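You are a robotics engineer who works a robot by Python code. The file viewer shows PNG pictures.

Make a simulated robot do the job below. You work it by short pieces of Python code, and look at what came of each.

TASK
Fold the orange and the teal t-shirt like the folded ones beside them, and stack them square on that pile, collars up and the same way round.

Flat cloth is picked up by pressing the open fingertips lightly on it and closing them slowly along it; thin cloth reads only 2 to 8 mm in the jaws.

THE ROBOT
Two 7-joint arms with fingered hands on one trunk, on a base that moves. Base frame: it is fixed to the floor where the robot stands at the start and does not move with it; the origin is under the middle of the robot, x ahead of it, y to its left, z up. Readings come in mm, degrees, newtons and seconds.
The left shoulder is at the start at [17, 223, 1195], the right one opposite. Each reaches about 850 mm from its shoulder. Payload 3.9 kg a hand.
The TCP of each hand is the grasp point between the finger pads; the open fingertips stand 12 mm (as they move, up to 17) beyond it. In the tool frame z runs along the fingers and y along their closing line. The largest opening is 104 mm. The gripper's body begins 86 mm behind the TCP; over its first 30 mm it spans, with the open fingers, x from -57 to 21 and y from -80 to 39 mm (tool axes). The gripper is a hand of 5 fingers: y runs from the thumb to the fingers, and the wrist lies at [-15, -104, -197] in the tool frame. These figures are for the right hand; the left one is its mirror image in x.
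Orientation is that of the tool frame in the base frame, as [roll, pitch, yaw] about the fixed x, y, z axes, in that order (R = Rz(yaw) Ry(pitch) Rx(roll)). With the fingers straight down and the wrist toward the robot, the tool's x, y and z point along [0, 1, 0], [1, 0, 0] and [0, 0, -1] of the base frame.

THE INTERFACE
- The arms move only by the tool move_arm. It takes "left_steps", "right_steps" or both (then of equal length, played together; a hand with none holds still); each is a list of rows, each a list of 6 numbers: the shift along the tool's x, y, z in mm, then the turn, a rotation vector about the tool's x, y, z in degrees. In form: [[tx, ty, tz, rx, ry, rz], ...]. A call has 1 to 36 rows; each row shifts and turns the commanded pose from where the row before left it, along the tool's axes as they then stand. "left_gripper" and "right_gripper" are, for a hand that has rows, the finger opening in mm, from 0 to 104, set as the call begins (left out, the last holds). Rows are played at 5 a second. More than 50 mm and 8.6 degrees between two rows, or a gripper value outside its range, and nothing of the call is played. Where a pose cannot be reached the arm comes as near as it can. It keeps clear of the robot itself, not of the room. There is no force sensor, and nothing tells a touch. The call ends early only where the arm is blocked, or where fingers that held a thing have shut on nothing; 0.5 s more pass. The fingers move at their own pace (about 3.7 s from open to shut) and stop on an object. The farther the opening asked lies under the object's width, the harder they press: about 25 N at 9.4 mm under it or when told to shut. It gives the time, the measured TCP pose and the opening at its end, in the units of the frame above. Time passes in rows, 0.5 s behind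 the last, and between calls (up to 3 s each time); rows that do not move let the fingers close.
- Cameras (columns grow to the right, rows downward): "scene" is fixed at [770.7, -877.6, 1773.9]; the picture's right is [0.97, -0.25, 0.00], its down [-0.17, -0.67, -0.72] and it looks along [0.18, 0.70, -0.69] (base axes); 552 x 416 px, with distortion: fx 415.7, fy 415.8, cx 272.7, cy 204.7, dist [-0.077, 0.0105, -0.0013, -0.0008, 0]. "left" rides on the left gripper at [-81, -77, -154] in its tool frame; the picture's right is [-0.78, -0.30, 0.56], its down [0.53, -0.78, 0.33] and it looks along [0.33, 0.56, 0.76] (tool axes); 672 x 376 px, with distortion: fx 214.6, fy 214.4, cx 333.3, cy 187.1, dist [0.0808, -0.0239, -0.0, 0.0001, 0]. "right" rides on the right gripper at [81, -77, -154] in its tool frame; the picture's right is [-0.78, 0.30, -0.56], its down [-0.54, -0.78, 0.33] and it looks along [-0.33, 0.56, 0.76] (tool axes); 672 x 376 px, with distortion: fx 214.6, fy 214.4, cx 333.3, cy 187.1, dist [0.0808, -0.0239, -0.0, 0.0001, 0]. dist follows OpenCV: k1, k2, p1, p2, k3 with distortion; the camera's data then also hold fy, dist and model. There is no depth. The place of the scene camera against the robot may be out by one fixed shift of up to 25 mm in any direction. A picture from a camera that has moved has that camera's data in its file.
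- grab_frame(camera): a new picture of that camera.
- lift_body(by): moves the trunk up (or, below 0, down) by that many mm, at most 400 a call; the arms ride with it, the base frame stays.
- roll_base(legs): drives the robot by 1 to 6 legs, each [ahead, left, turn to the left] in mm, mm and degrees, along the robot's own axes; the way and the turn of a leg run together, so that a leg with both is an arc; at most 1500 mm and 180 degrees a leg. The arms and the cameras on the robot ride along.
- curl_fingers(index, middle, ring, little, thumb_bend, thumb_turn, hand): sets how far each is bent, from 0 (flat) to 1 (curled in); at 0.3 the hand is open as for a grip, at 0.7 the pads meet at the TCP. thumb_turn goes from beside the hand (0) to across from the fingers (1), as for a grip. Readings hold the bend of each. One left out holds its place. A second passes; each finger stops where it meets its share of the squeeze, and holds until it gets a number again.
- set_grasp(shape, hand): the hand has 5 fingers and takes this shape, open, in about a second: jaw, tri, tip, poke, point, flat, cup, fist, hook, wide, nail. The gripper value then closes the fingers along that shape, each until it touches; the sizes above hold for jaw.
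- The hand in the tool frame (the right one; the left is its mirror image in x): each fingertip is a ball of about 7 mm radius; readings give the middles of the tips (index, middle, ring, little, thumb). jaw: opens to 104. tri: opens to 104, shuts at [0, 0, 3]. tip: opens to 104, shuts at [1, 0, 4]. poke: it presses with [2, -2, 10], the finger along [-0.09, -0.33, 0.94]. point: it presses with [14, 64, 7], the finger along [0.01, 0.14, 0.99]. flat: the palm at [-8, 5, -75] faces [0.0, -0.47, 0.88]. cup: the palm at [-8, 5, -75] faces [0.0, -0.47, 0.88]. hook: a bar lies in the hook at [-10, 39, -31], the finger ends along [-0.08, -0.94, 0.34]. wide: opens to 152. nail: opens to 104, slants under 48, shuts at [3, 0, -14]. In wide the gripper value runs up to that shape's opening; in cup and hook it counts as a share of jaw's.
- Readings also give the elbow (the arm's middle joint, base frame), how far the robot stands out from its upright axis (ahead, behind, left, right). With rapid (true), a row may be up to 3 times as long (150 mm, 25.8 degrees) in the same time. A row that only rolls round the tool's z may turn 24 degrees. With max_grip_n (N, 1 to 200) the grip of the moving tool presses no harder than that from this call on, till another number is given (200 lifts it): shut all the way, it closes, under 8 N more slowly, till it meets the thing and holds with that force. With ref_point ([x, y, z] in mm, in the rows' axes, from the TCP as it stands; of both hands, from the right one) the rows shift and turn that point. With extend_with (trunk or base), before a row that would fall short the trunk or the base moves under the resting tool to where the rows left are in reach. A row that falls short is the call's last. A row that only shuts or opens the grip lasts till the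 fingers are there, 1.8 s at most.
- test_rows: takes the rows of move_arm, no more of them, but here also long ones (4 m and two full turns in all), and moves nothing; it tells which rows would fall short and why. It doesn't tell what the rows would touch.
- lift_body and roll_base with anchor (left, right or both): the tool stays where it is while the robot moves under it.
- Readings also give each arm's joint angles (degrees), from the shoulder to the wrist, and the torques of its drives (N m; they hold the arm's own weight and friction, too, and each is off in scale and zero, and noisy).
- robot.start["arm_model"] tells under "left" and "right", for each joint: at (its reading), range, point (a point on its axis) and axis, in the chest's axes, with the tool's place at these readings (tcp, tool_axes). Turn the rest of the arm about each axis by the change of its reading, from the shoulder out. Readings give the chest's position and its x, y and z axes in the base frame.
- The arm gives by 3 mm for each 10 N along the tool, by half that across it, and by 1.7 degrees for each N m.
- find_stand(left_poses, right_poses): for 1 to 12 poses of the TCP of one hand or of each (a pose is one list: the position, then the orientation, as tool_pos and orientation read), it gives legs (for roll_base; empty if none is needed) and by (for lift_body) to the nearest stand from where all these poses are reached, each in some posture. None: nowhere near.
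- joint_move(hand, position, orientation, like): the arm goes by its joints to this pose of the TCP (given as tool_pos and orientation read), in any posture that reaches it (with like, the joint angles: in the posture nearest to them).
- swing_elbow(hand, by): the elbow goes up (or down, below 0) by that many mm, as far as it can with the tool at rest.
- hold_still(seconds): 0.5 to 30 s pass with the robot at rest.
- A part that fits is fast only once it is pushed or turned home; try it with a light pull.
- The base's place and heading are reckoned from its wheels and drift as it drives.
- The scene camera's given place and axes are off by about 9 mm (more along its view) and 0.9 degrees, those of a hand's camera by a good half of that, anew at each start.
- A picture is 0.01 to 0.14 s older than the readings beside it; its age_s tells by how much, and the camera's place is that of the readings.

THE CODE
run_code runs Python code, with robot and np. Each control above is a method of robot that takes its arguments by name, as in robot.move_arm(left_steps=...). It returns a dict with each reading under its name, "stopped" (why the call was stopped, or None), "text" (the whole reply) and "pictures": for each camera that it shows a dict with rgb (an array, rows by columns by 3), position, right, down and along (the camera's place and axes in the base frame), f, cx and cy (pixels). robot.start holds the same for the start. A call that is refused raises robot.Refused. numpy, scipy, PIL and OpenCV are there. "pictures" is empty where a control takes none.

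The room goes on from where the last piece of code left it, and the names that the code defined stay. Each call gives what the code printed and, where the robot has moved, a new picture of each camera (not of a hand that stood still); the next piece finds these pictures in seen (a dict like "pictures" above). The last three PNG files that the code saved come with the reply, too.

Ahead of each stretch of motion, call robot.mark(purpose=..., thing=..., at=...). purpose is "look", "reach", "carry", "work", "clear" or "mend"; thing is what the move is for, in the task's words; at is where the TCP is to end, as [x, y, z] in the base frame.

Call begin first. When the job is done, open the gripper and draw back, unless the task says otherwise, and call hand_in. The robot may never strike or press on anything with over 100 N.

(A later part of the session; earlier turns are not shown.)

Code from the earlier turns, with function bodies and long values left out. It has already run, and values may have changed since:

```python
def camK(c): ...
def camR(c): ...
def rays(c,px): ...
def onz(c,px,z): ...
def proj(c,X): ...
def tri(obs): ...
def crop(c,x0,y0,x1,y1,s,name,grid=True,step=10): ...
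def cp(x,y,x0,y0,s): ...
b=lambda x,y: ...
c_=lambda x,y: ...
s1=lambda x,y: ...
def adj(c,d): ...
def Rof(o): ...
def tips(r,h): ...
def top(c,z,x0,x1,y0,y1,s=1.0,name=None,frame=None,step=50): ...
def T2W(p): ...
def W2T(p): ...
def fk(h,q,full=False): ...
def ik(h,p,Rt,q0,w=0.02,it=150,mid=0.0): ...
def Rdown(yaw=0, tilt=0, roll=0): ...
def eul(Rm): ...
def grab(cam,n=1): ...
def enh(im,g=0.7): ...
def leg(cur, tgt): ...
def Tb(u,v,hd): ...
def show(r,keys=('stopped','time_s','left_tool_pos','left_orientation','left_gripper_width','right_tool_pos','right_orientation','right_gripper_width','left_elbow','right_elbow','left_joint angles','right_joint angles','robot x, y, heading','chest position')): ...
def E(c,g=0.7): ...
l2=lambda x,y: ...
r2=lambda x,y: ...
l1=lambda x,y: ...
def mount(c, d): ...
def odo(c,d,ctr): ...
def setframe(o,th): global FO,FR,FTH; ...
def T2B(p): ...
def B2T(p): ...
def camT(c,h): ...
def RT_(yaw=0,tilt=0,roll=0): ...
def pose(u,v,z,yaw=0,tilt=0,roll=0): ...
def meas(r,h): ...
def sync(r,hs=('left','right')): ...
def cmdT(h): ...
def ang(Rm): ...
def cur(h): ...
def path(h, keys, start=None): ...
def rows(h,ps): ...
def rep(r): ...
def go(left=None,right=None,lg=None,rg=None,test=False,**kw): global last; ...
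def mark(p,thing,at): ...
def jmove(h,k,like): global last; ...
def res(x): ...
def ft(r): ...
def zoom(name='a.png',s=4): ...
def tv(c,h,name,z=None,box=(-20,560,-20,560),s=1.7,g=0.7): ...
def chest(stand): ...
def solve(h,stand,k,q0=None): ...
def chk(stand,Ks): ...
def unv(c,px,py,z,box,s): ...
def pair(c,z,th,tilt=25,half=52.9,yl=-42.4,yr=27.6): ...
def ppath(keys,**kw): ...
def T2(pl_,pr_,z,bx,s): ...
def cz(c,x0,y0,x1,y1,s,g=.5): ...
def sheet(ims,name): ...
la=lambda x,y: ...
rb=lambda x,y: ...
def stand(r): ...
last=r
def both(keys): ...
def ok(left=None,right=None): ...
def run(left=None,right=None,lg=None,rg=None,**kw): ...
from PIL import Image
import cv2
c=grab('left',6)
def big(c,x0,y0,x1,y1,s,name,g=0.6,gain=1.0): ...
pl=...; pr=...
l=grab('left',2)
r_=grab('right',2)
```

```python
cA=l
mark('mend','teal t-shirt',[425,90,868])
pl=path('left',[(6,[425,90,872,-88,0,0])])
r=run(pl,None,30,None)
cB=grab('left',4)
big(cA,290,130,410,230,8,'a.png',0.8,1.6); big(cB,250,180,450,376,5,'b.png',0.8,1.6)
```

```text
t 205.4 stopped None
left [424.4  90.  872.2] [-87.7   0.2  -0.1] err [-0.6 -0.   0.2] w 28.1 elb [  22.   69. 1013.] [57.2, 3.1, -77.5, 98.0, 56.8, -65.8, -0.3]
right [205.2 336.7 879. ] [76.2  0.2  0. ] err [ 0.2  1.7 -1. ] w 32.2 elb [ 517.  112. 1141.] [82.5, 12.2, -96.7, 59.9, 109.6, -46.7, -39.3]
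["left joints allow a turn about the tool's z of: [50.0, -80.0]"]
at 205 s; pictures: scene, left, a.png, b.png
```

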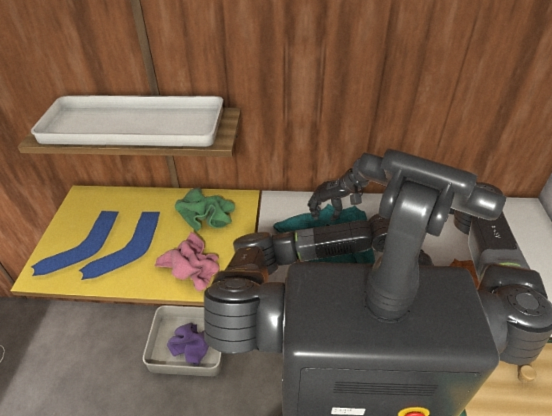

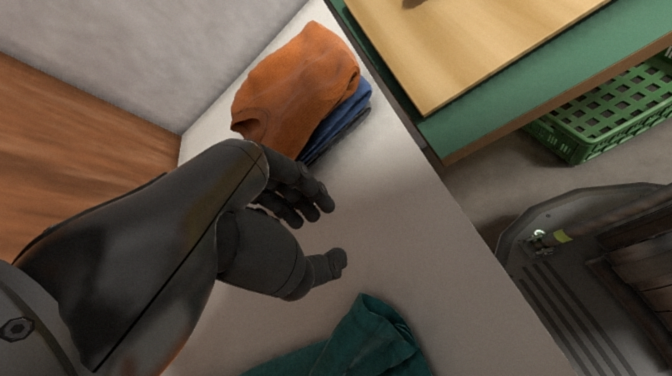

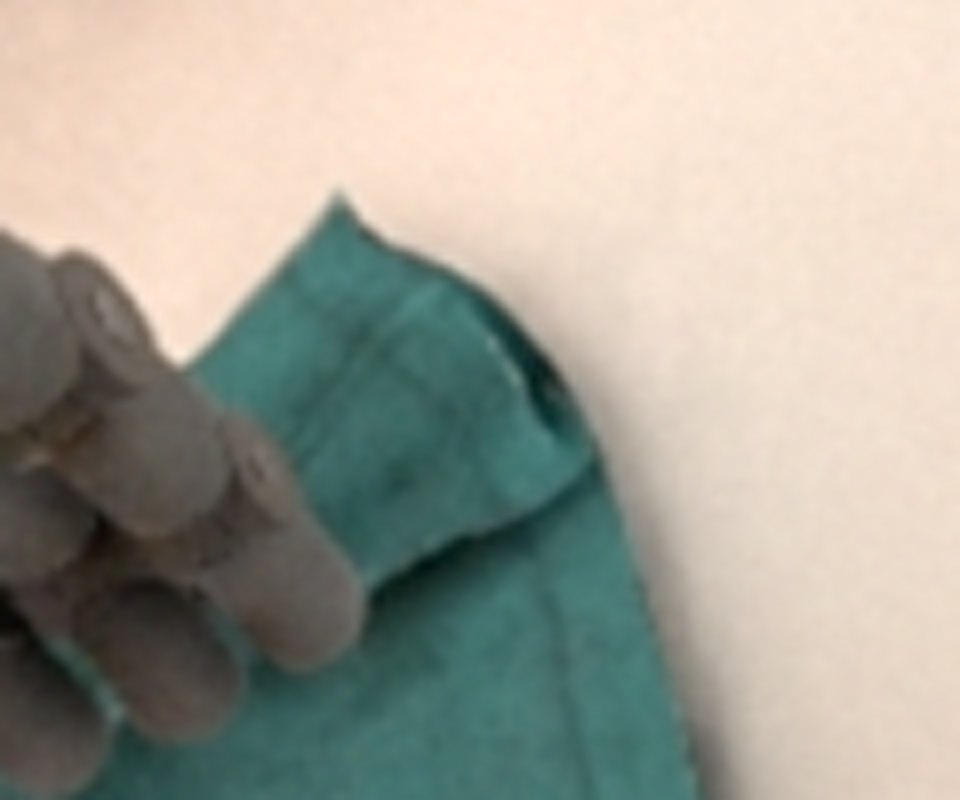

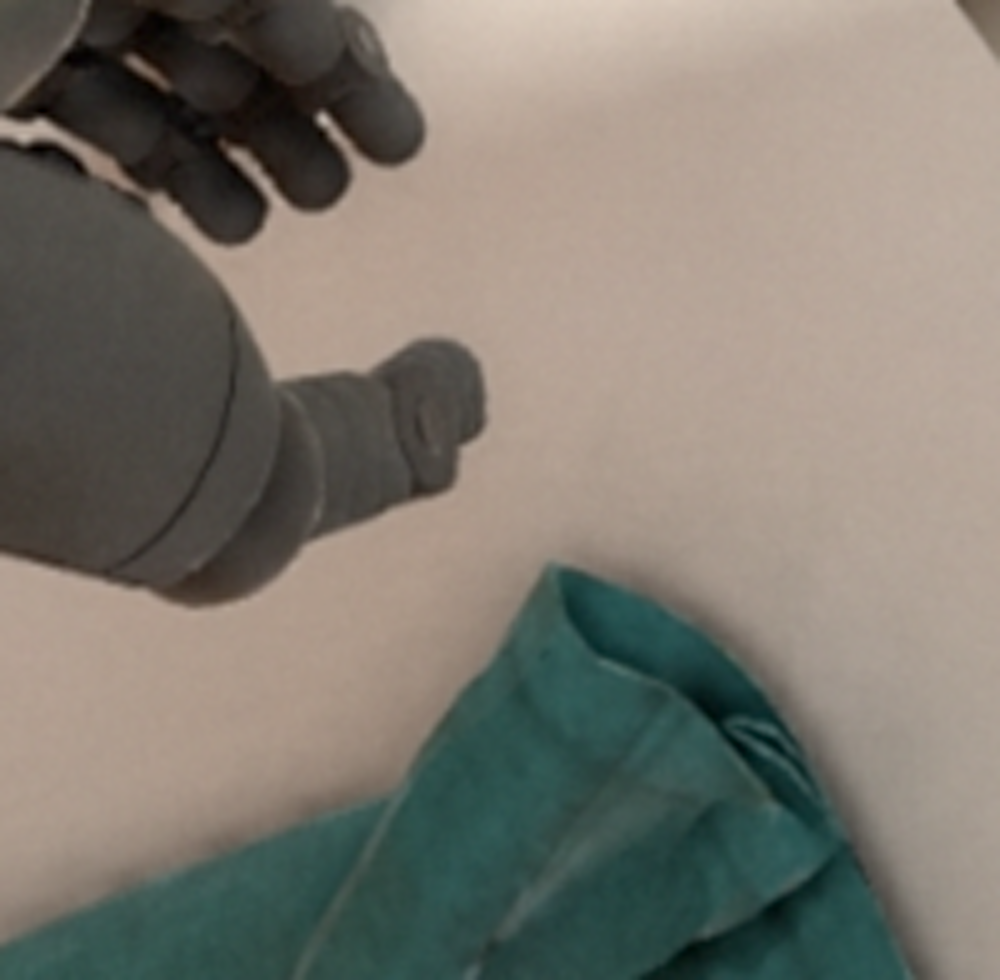

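```python
A=camT(cA,'left'); B=camT(cB,'left')
for n,a,b in [('tip',(332.3,153.8),(361,293)),('inner',(364.4,186.9),(417.6,350)),('seam',(345,165),(385,318))]:
    print(n,tri([(A,a),(B,b)]))
tv(cB,'left','a.png',z=815,box=(280,450,40,260),s=4)
big(cB,300,270,440,376,7,'b.png',0.8,2.0)
```

```text
tip (array([375.90122261,  94.13674145, 837.22026854]), [0.9, 0.9])
inner (array([331.00503696,  75.43911501, 809.93909079]), [0.3, 0.3])
seam (array([355.41837119,  83.29223583, 831.76804414]), [0.4, 0.4])
at 205 s; pictures: a.png, b.png
```

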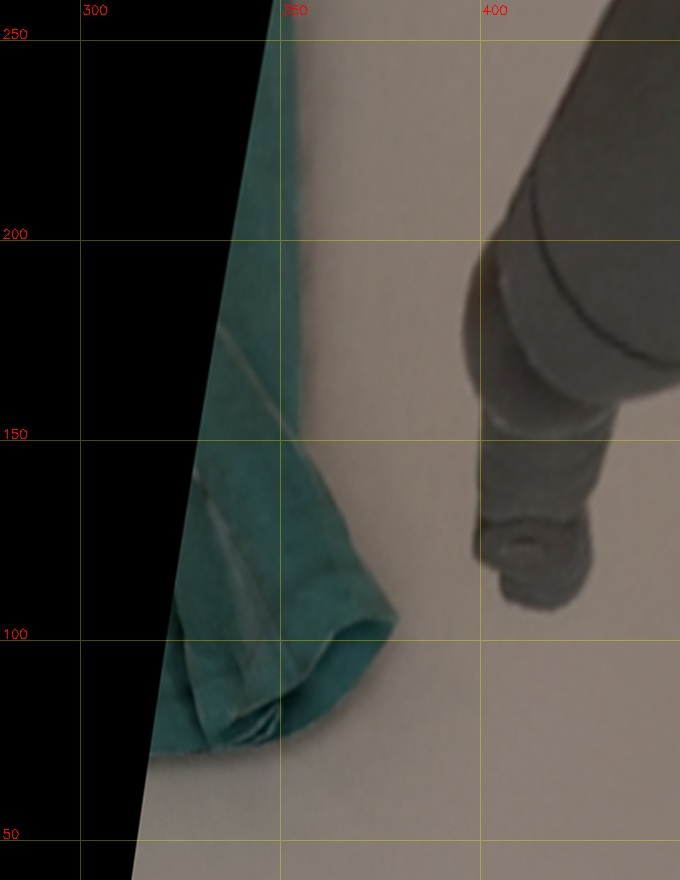

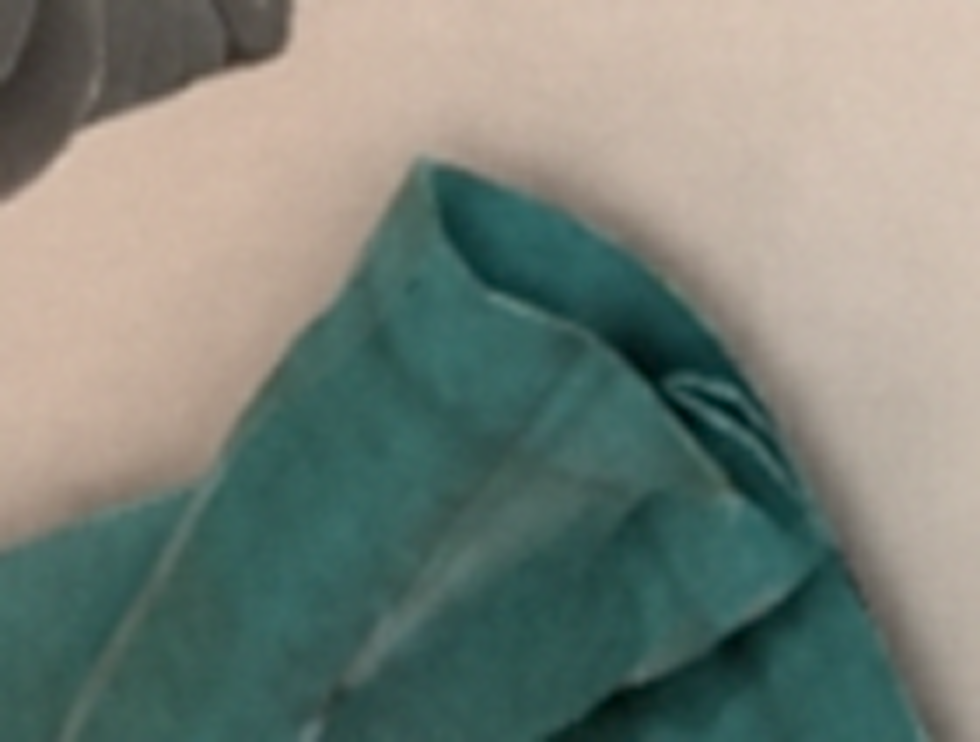

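```python
mark('mend','teal t-shirt',[255,95,830])
pl=path('left',[(3,[378,95,858,-90,-6,0]),(3,[362,95,828,-90,-6,0]),(2,[330,94,829,-90,-6,0]),(2,[295,92,834,-90,-6,0]),(3,[252,90,830,-90,-6,0]),(3,[228,96,872,-82,0,0])])
r=run(pl,None,56,None)
l=grab('left',3)
tv(l,'left','b.png',z=810,box=(150,450,30,300),s=3)
```

```text
t 209.7 stopped None
left [227.8  96.  871.9] [-82.2  -0.   -0.1] err [-0.2 -0.  -0.1] w 54.5 elb [-166.   14. 1033.] [53.7, 38.0, -72.3, 122.2, 64.5, -62.1, -5.1]
right [204.5 336.7 878.9] [76.2  0.2  0. ] err [-0.5  1.7 -1.1] w 32.2 elb [ 517.  113. 1145.] [83.4, 12.2, -98.6, 60.0, 111.5, -45.8, -39.7]
["left joints allow a turn about the tool's z of: [190.0, -80.0]"]
at 210 s; pictures: scene, left, b.png
```

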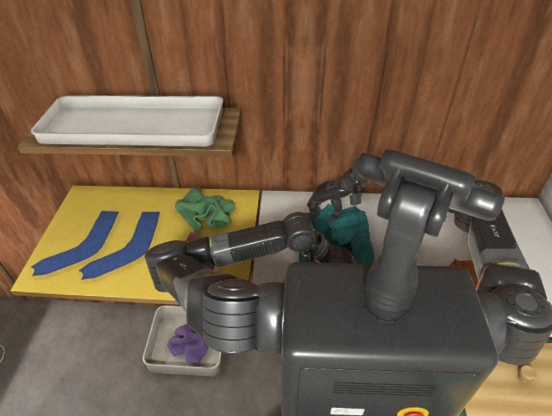

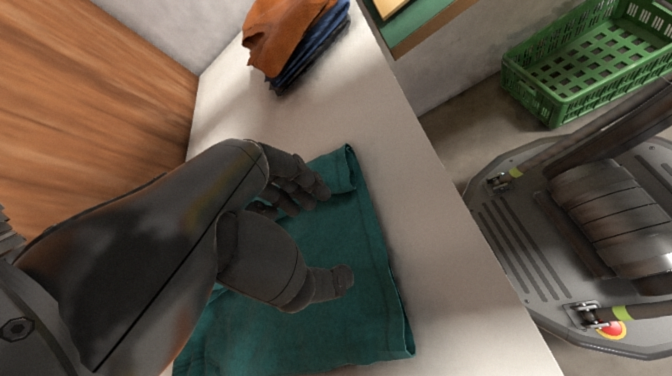

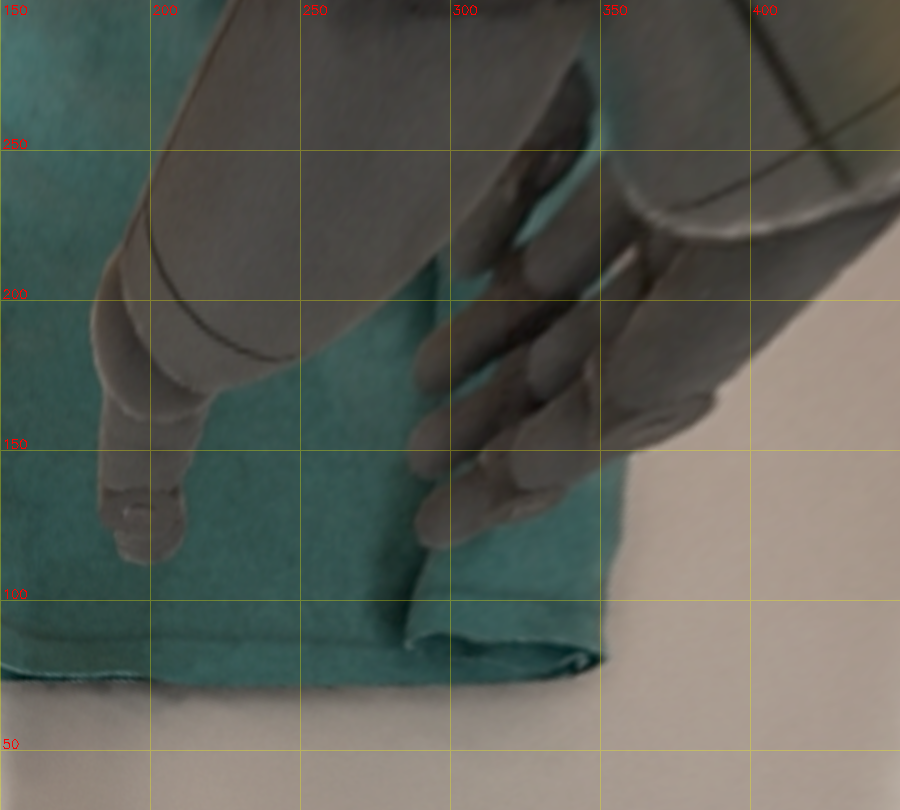

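```python
mark('reach','teal t-shirt',[79,348,875])
pl,pr=both([(5,[100,130,890,-72,0,0],[262,300,895,78,0,0]),(5,[62,245,890,-60,0,0],[255,150,895,86,0,0]),(5,[79,345,872,-55,0,0],[153,94,868,90,-3,0])])
r=run(pl,pr,36,30)
l=grab('left',2); r_=grab('right',2)
tv(l,'left','b.png',z=806,box=(0,450,30,500),s=2); tv(r_,'right','c.png',z=806,box=(0,450,30,500),s=2)
```

```text
t 213.4 stopped None
left [ 78.4 344.5 871.5] [-54.9   0.1   0. ] err [-0.6 -0.5 -0.5] w 36.7 elb [-169.   34. 1070.] [62.0, 38.6, -63.8, 77.9, 81.0, -57.1, -24.8]
right [152.5  95.1 867.5] [90.1 -3.   0.3] err [-0.5  1.1 -0.5] w 31.1 elb [ 534.  113. 1170.] [88.3, 15.0, -109.7, 107.9, 76.6, -37.7, 6.9]
["left joints allow a turn about the tool's z of: [70.0, -180.0]", "right joints allow a turn about the tool's z of: [160.0, -170.0]"]
at 213 s; pictures: scene, right, left, b.png, c.png
```

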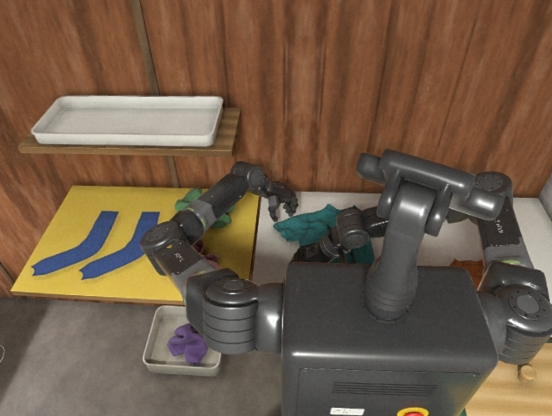

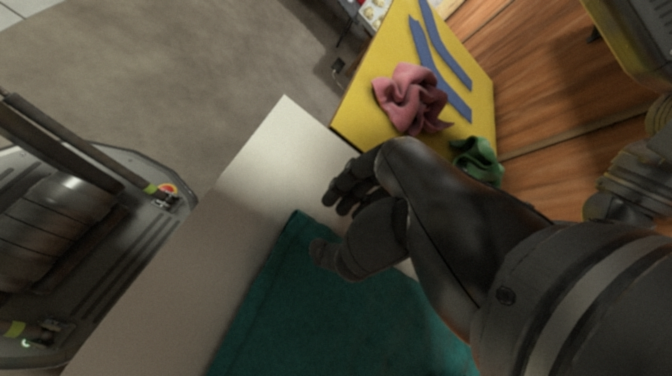

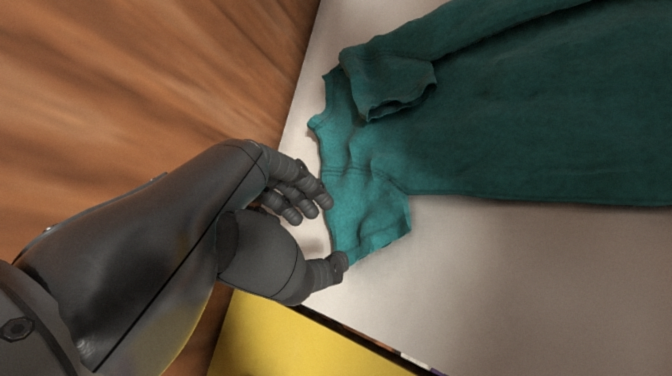

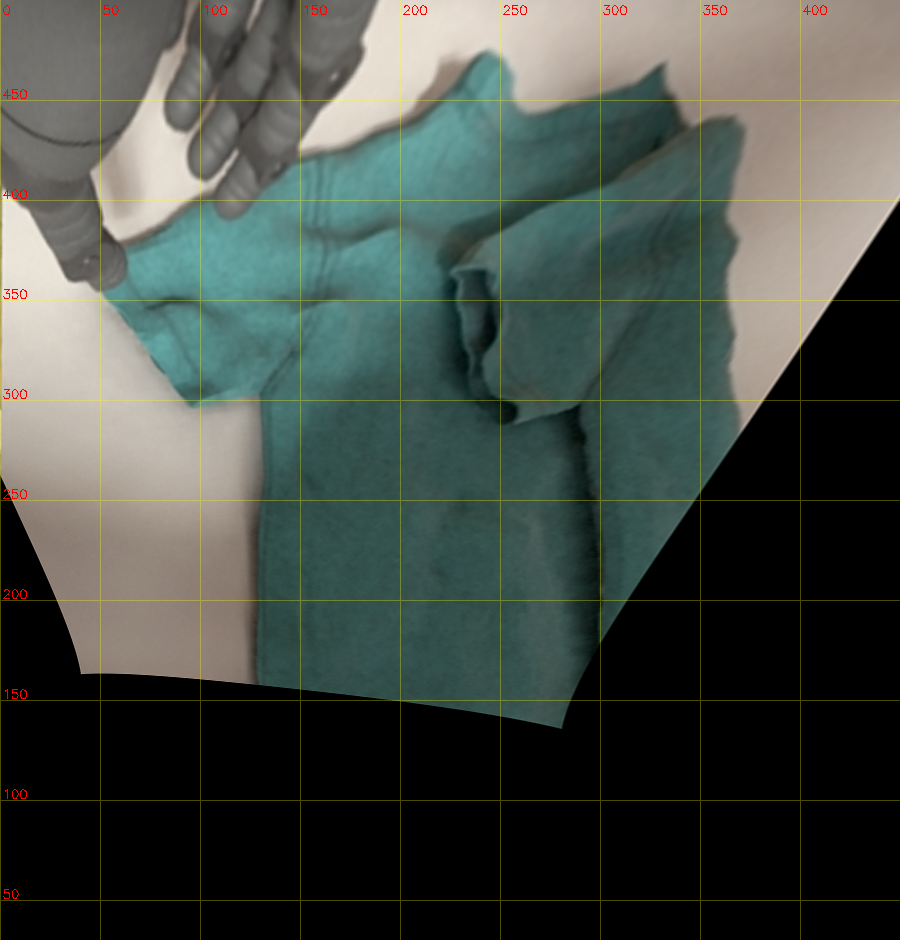

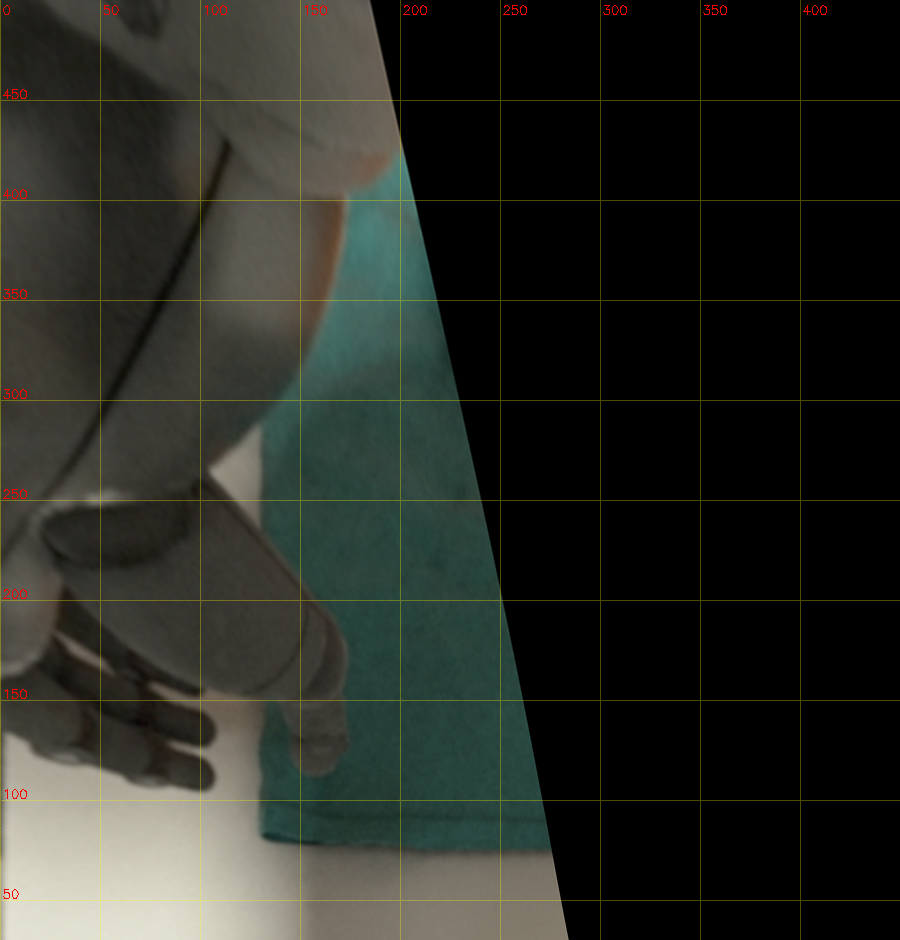

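```python
mark('reach','teal t-shirt',[81,350,811])
pl,pr=both([(3,[81,350,830,-55,0,0],[149,96,828,90,-3,0]),(3,[81,350,811,-55,0,0],[149,96,810,90,-3,0])])
r=run(pl,pr,36,30)
l,r_=zoom('b.png')
mark('work','teal t-shirt',[92,357,811])
pl,pr=both([(7,[91.7,357.4,811,-55,0,0],[163,96,810,90,-3,0]),(2,[91.7,357.4,811,-55,0,0],[163,96,810,90,-3,0])])
r=run(pl,pr,0,0)
l,r_=zoom('c.png')
mark('work','teal t-shirt',[162,357,876])
pl,pr=both([(3,[115,357,850,-64,-2,0],[168,96,824,90,0,0]),(3,[162,357,877,-77,-6,0],[178,95,833,90,5,0])])
r=run(pl,pr,0,0)
l,r_=zoom()
print(last['left_fingertips'],last['right_fingertips'])
pl,pr=both([(3,[222,356,875,-88,-11,0],[193,94,833,90,11,0]),(4,[278,355,834,-96,-16,0],[207,93,823,90,18,0])])
go(pl,pr,test=True)
```

```text
t 214.8 stopped None
left [ 81.  349.3 812.8] [-54.9   0.3   0.1] err [-0.  -0.7  1.8] w 36.8 elb [-153.   33. 1045.] [57.3, 34.9, -63.9, 70.7, 80.6, -51.9, -31.0]
right [147.5  97.1 812.7] [90.1 -2.7  0.2] err [-1.5  1.1  2.7] w 31.3 elb [ 524.  109. 1131.] [81.6, 13.1, -112.3, 102.1, 71.3, -34.3, 5.4]
["left joints allow a turn about the tool's z of: [50.0, -160.0]", "right joints allow a turn about the tool's z of: [160.0, -170.0]"]
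t 217.0 stopped None
left [ 91.9 357.3 813.2] [-54.9   0.3   0.1] err [ 0.2 -0.1  2.2] w 0.0 elb [-141.   41. 1044.] [58.3, 32.6, -64.0, 68.3, 80.2, -52.1, -31.0]
right [160.8  97.6 813.4] [90.2 -2.8  0.1] err [-2.2  1.6  3.4] w 0.0 elb [ 534.  108. 1137.] [83.0, 15.0, -113.6, 103.7, 71.8, -33.3, 5.0]
["left joints allow a turn about the tool's z of: [50.0, -160.0]", "right joints allow a turn about the tool's z of: [160.0, -170.0]"]
t 219.3 stopped None
left [162.  356.1 876.8] [-76.9  -5.8   0. ] err [ 0.  -0.9 -0.2] w 0.0 elb [ -78.   89. 1084.] [69.5, 20.7, -66.6, 59.3, 86.7, -69.2, -46.4]
right [177.7  95.9 833. ] [90.2  4.8  0.3] err [-0.3  0.9  0. ] w 0.0 elb [ 578.   95. 1138.] [82.4, 23.1, -112.7, 109.2, 71.9, -26.8, 1.0]
["left joints allow a turn about the tool's z of: [30.0, -170.0]", "right joints allow a turn about the tool's z of: [110.0, 0.0]"]
[[-7.0, 4.5, 5.0], [11.9, 1.9, 4.0], [28.2, 0.4, -0.3], [42.9, 2.5, -12.0], [-0.1, -8.0, 3.3]] [[4.4, 5.8, 4.0], [-6.1, 2.3, 4.5], [-27.3, -0.4, 1.5], [-42.8, 1.8, -10.9], [0.6, -8.2, 4.2]]
left 7 max step [21.9  4.6]
right 7 max step [5.5 2.1]
every row is in reach
at 219 s; pictures: scene, right, left, b.png, c.png, a.png
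```

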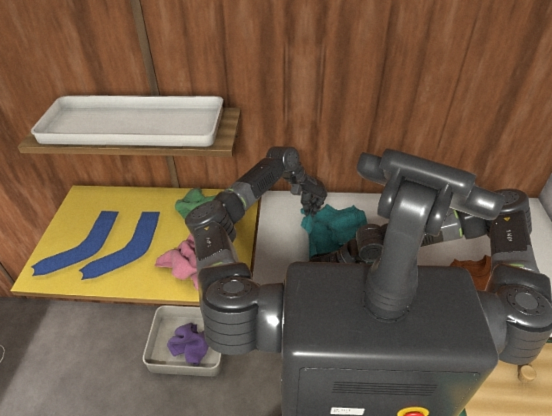

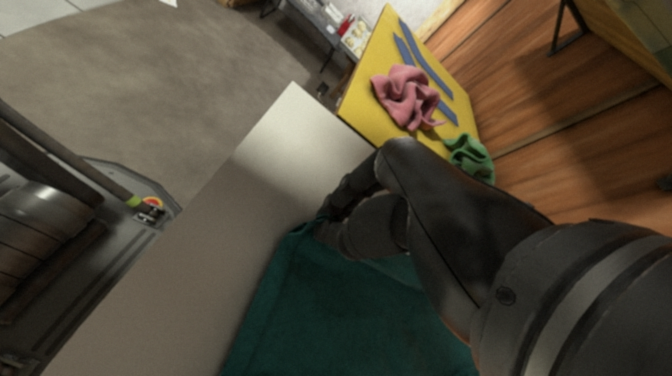

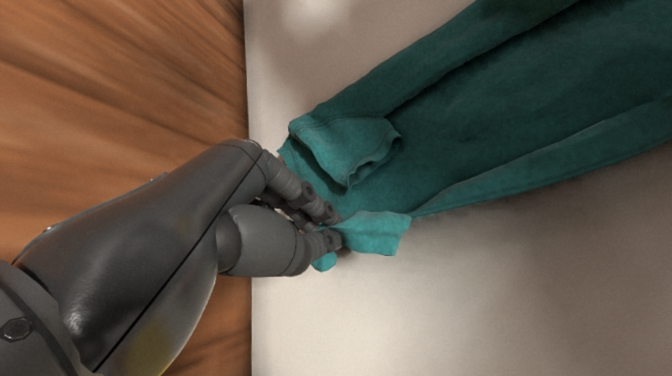

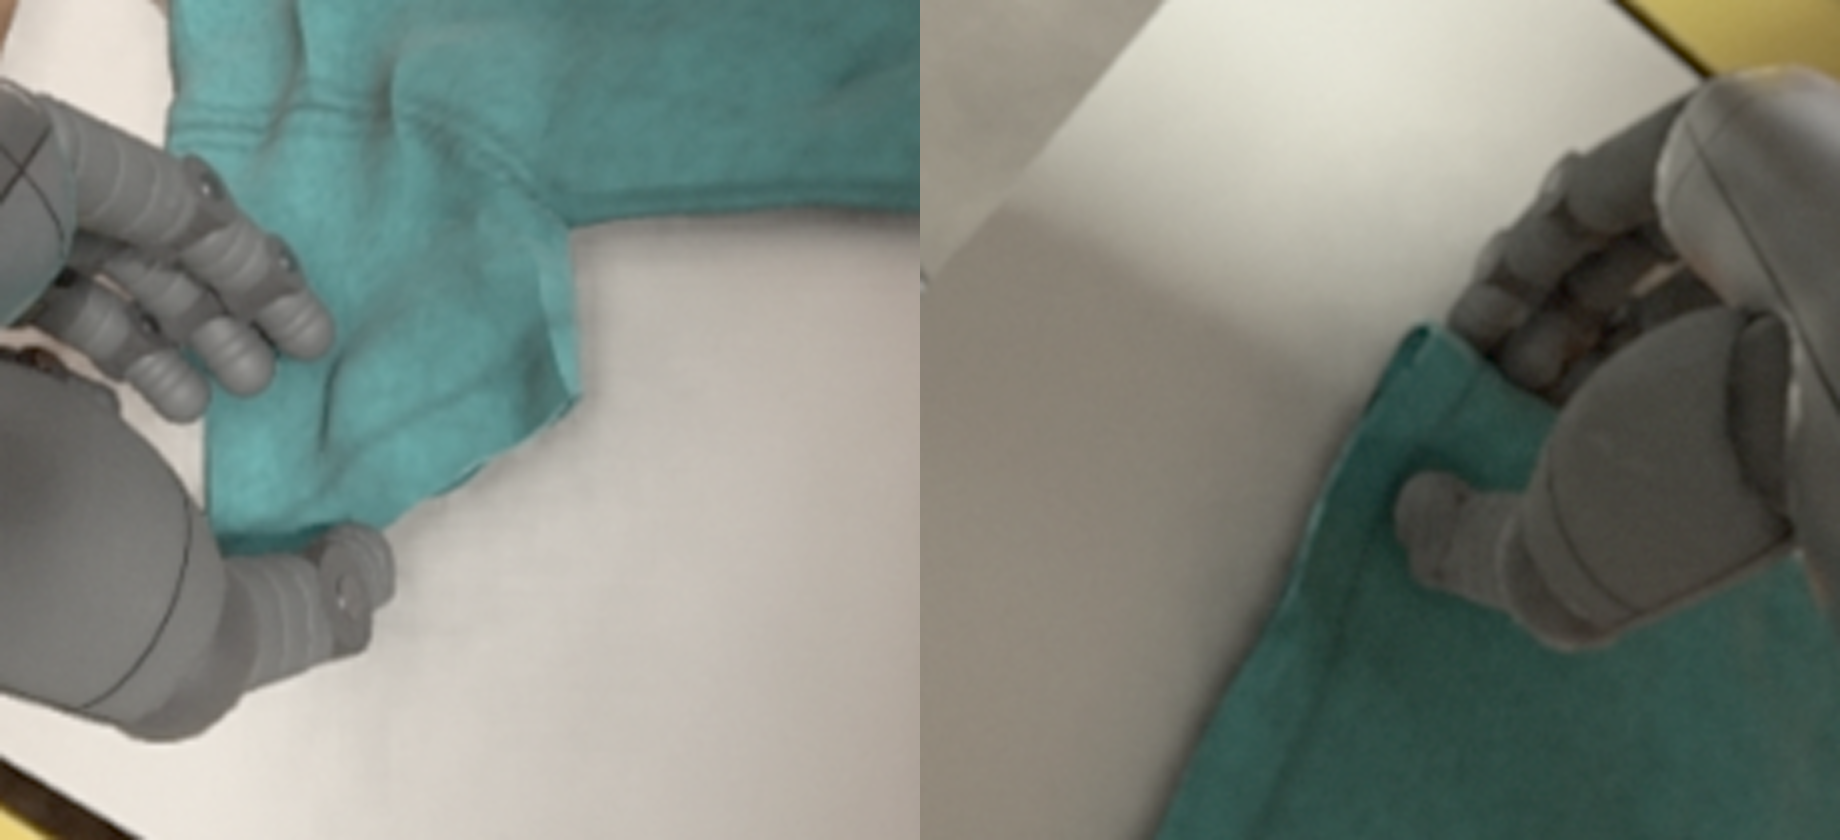

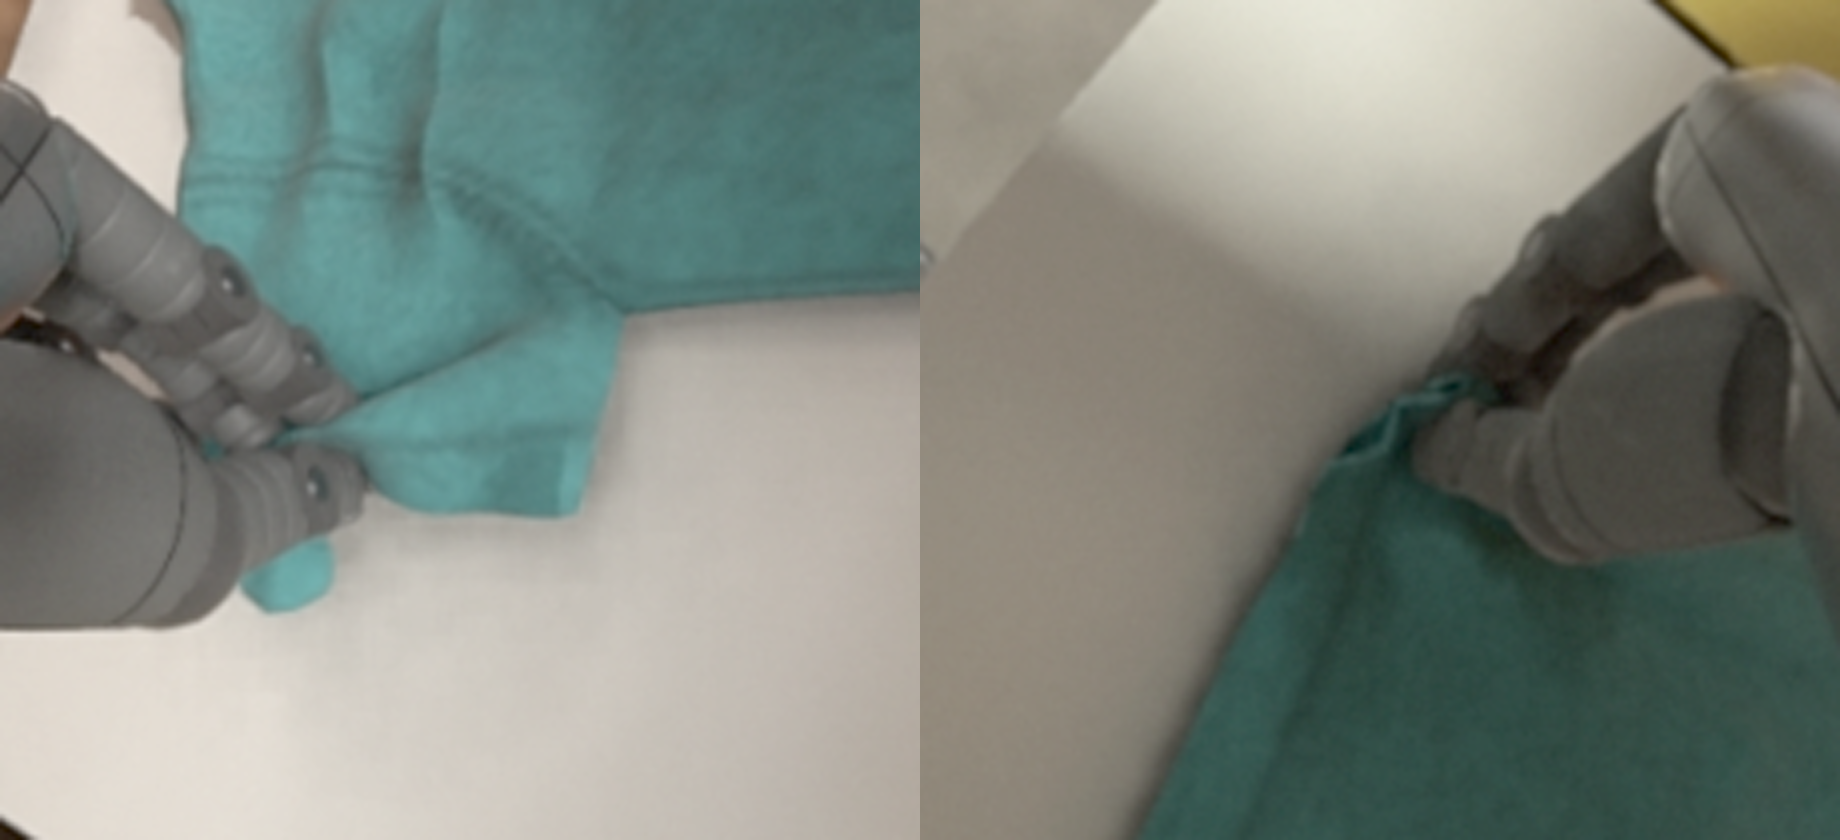

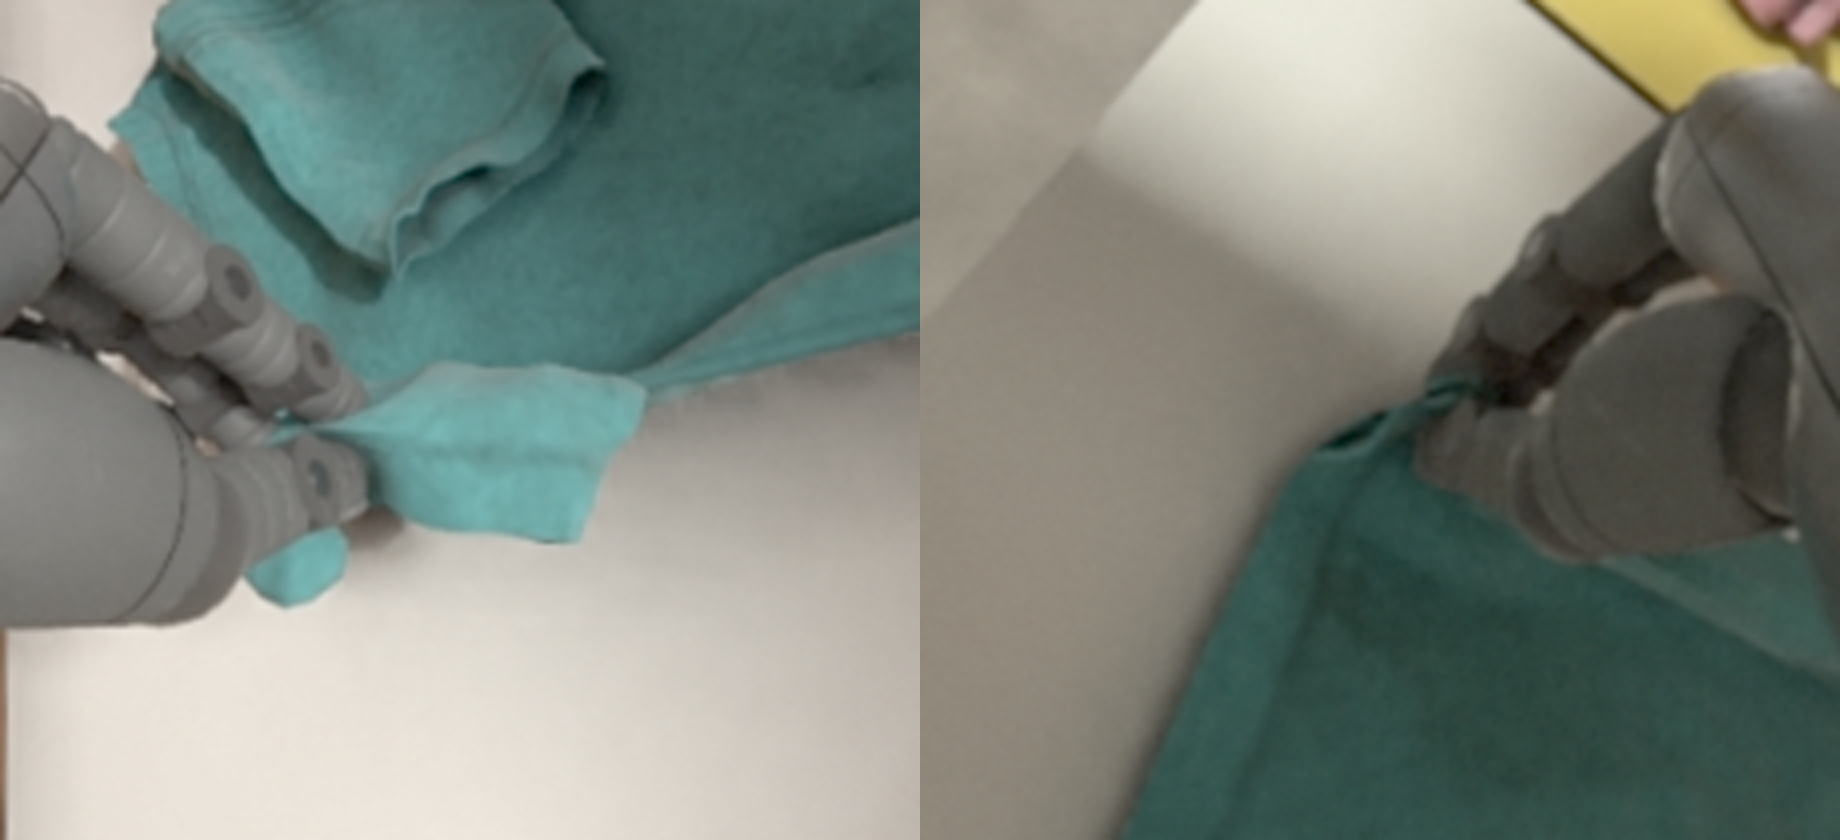

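```python
mark('work','teal t-shirt',[278,355,834])
pl,pr=both([(3,[222,356,875,-88,-11,0],[197,94,837,90,11,0]),(4,[278,355,834,-96,-16,0],[218,93,824,90,18,0])])
r=run(pl,pr,0,0)
l=grab('left',2); r_=grab('right',2)
tv(l,'left','b.png',z=810,box=(100,450,100,500),s=2.2); tv(r_,'right','c.png',z=810,box=(100,400,30,300),s=3)
l,r_=zoom()
```

```text
t 222.1 stopped None
left [279.1 355.1 834.1] [-96.  -15.8   0. ] err [1.1 0.1 0.1] w 0.0 elb [ 128.   97. 1120.] [76.7, -15.7, -73.0, 8.1, 88.3, -72.9, -76.9]
right [218.   94.7 823. ] [90.  18.1 -0. ] err [ 0.   1.7 -1. ] w 0.0 elb [ 644.   56. 1115.] [76.6, 35.8, -114.1, 110.8, 94.8, -11.7, -33.6]
["left joints allow a turn about the tool's z of: [0.0, 0.0]", "right joints allow a turn about the tool's z of: [0.0, 0.0]"]
at 222 s; pictures: scene, right, left, b.png, c.png, a.png
```

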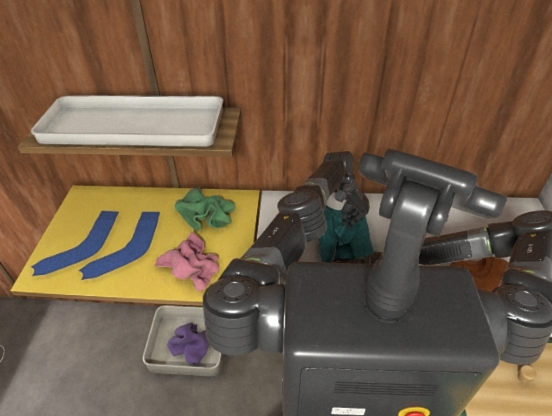

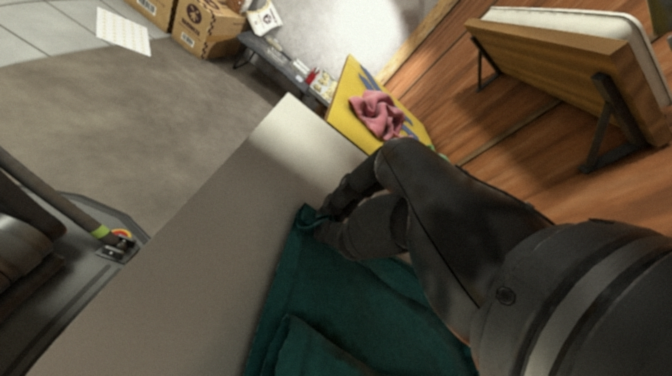

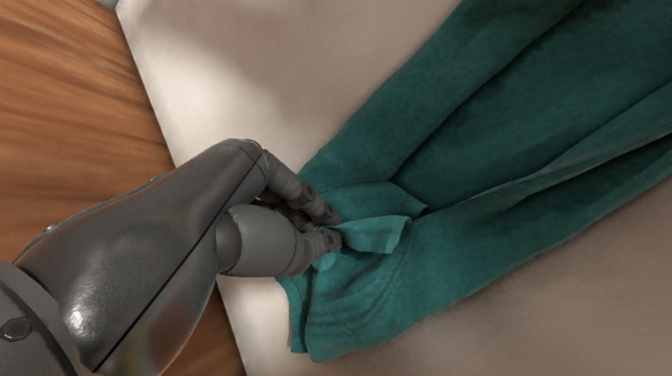

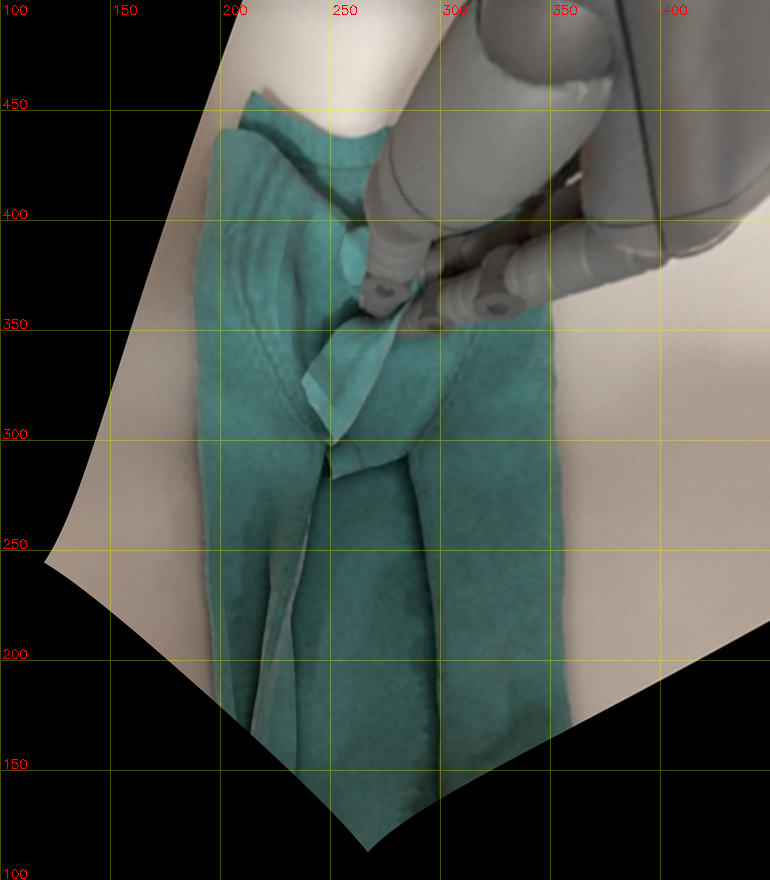

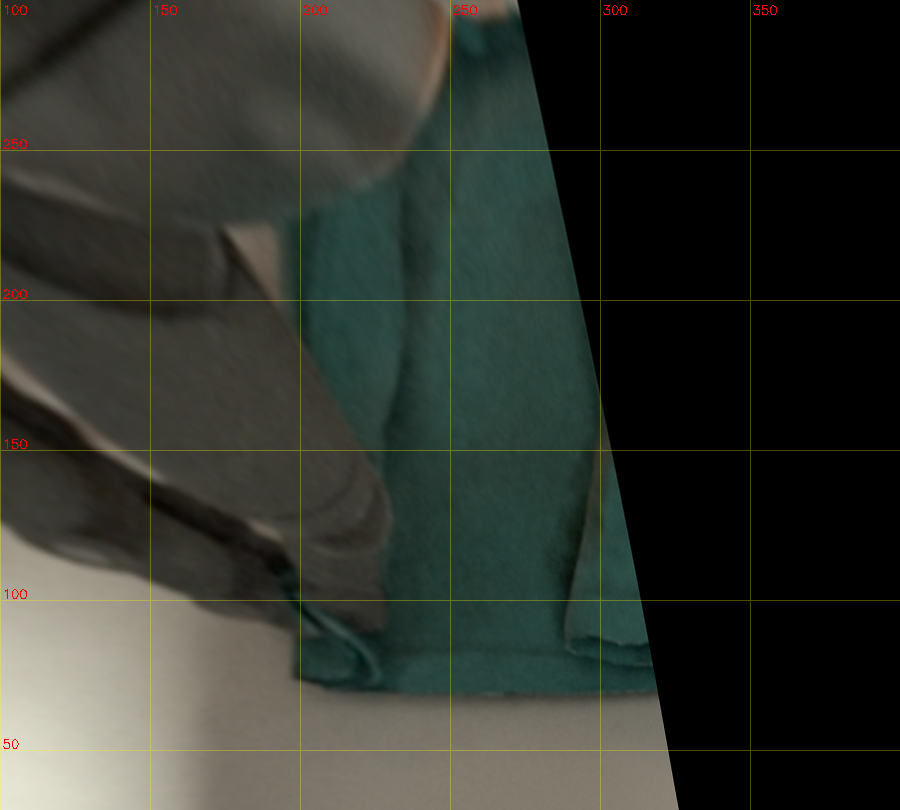

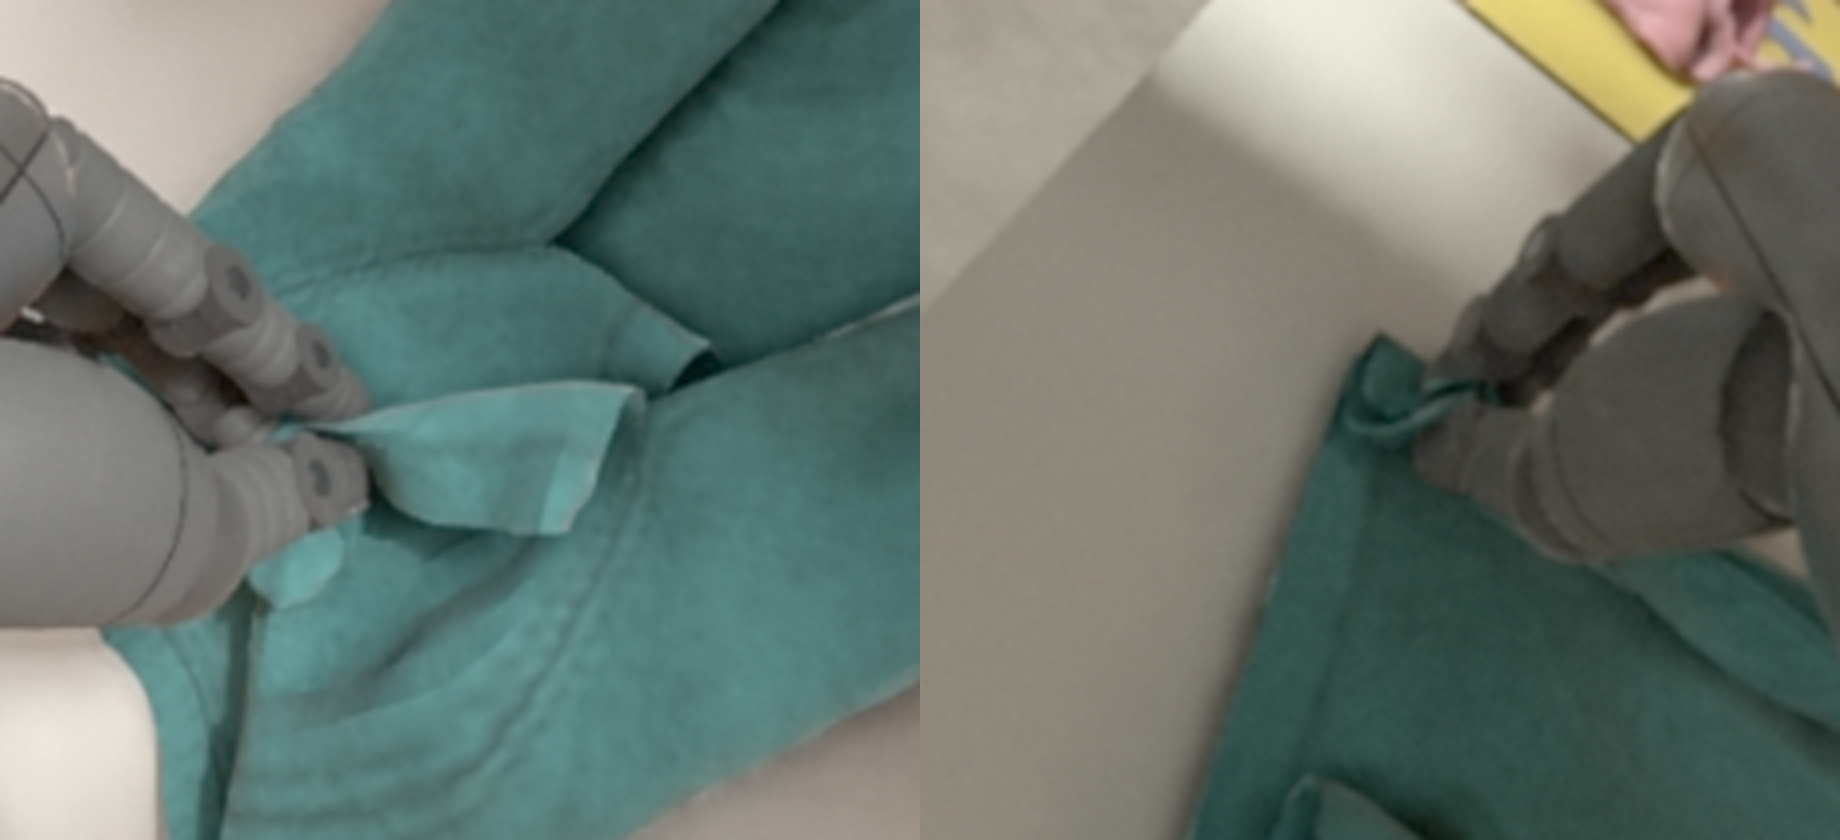

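```python
mark('clear','teal t-shirt',[328,345,838])
pl,pr=both([(4,[296,351,836,-90,-10,0],[234,92,826,90,10,0]),(4,[330,342,837,-80,-3,0],[268,91,829,90,0,0]),(3,[325,338,885,-68,2,0],[284,100,880,80,0,0])])
r=run(pl,pr,32,26)
l=grab('left',2); r_=grab('right',2)
tv(l,'left','b.png',z=815,box=(100,450,50,500),s=2.2); tv(r_,'right','c.png',z=812,box=(100,400,30,300),s=3)
```

```text
t 224.8 stopped None
left [325.3 337.3 885.4] [-67.8   2.   -0.2] err [ 0.3 -0.7  0.4] w 32.5 elb [ -13.  109. 1104.] [75.0, 9.3, -82.3, 62.1, 86.0, -49.3, -20.2]
right [283.9 100.8 878.8] [80.   0.3  0.2] err [-0.1  0.8 -1.2] w 27.4 elb [ 672.   47. 1176.] [89.0, 41.9, -111.5, 123.5, 71.3, -34.8, 6.3]
["left joints allow a turn about the tool's z of: [40.0, -130.0]", "right joints allow a turn about the tool's z of: [140.0, -190.0]"]
at 225 s; pictures: scene, right, left, b.png, c.png
```

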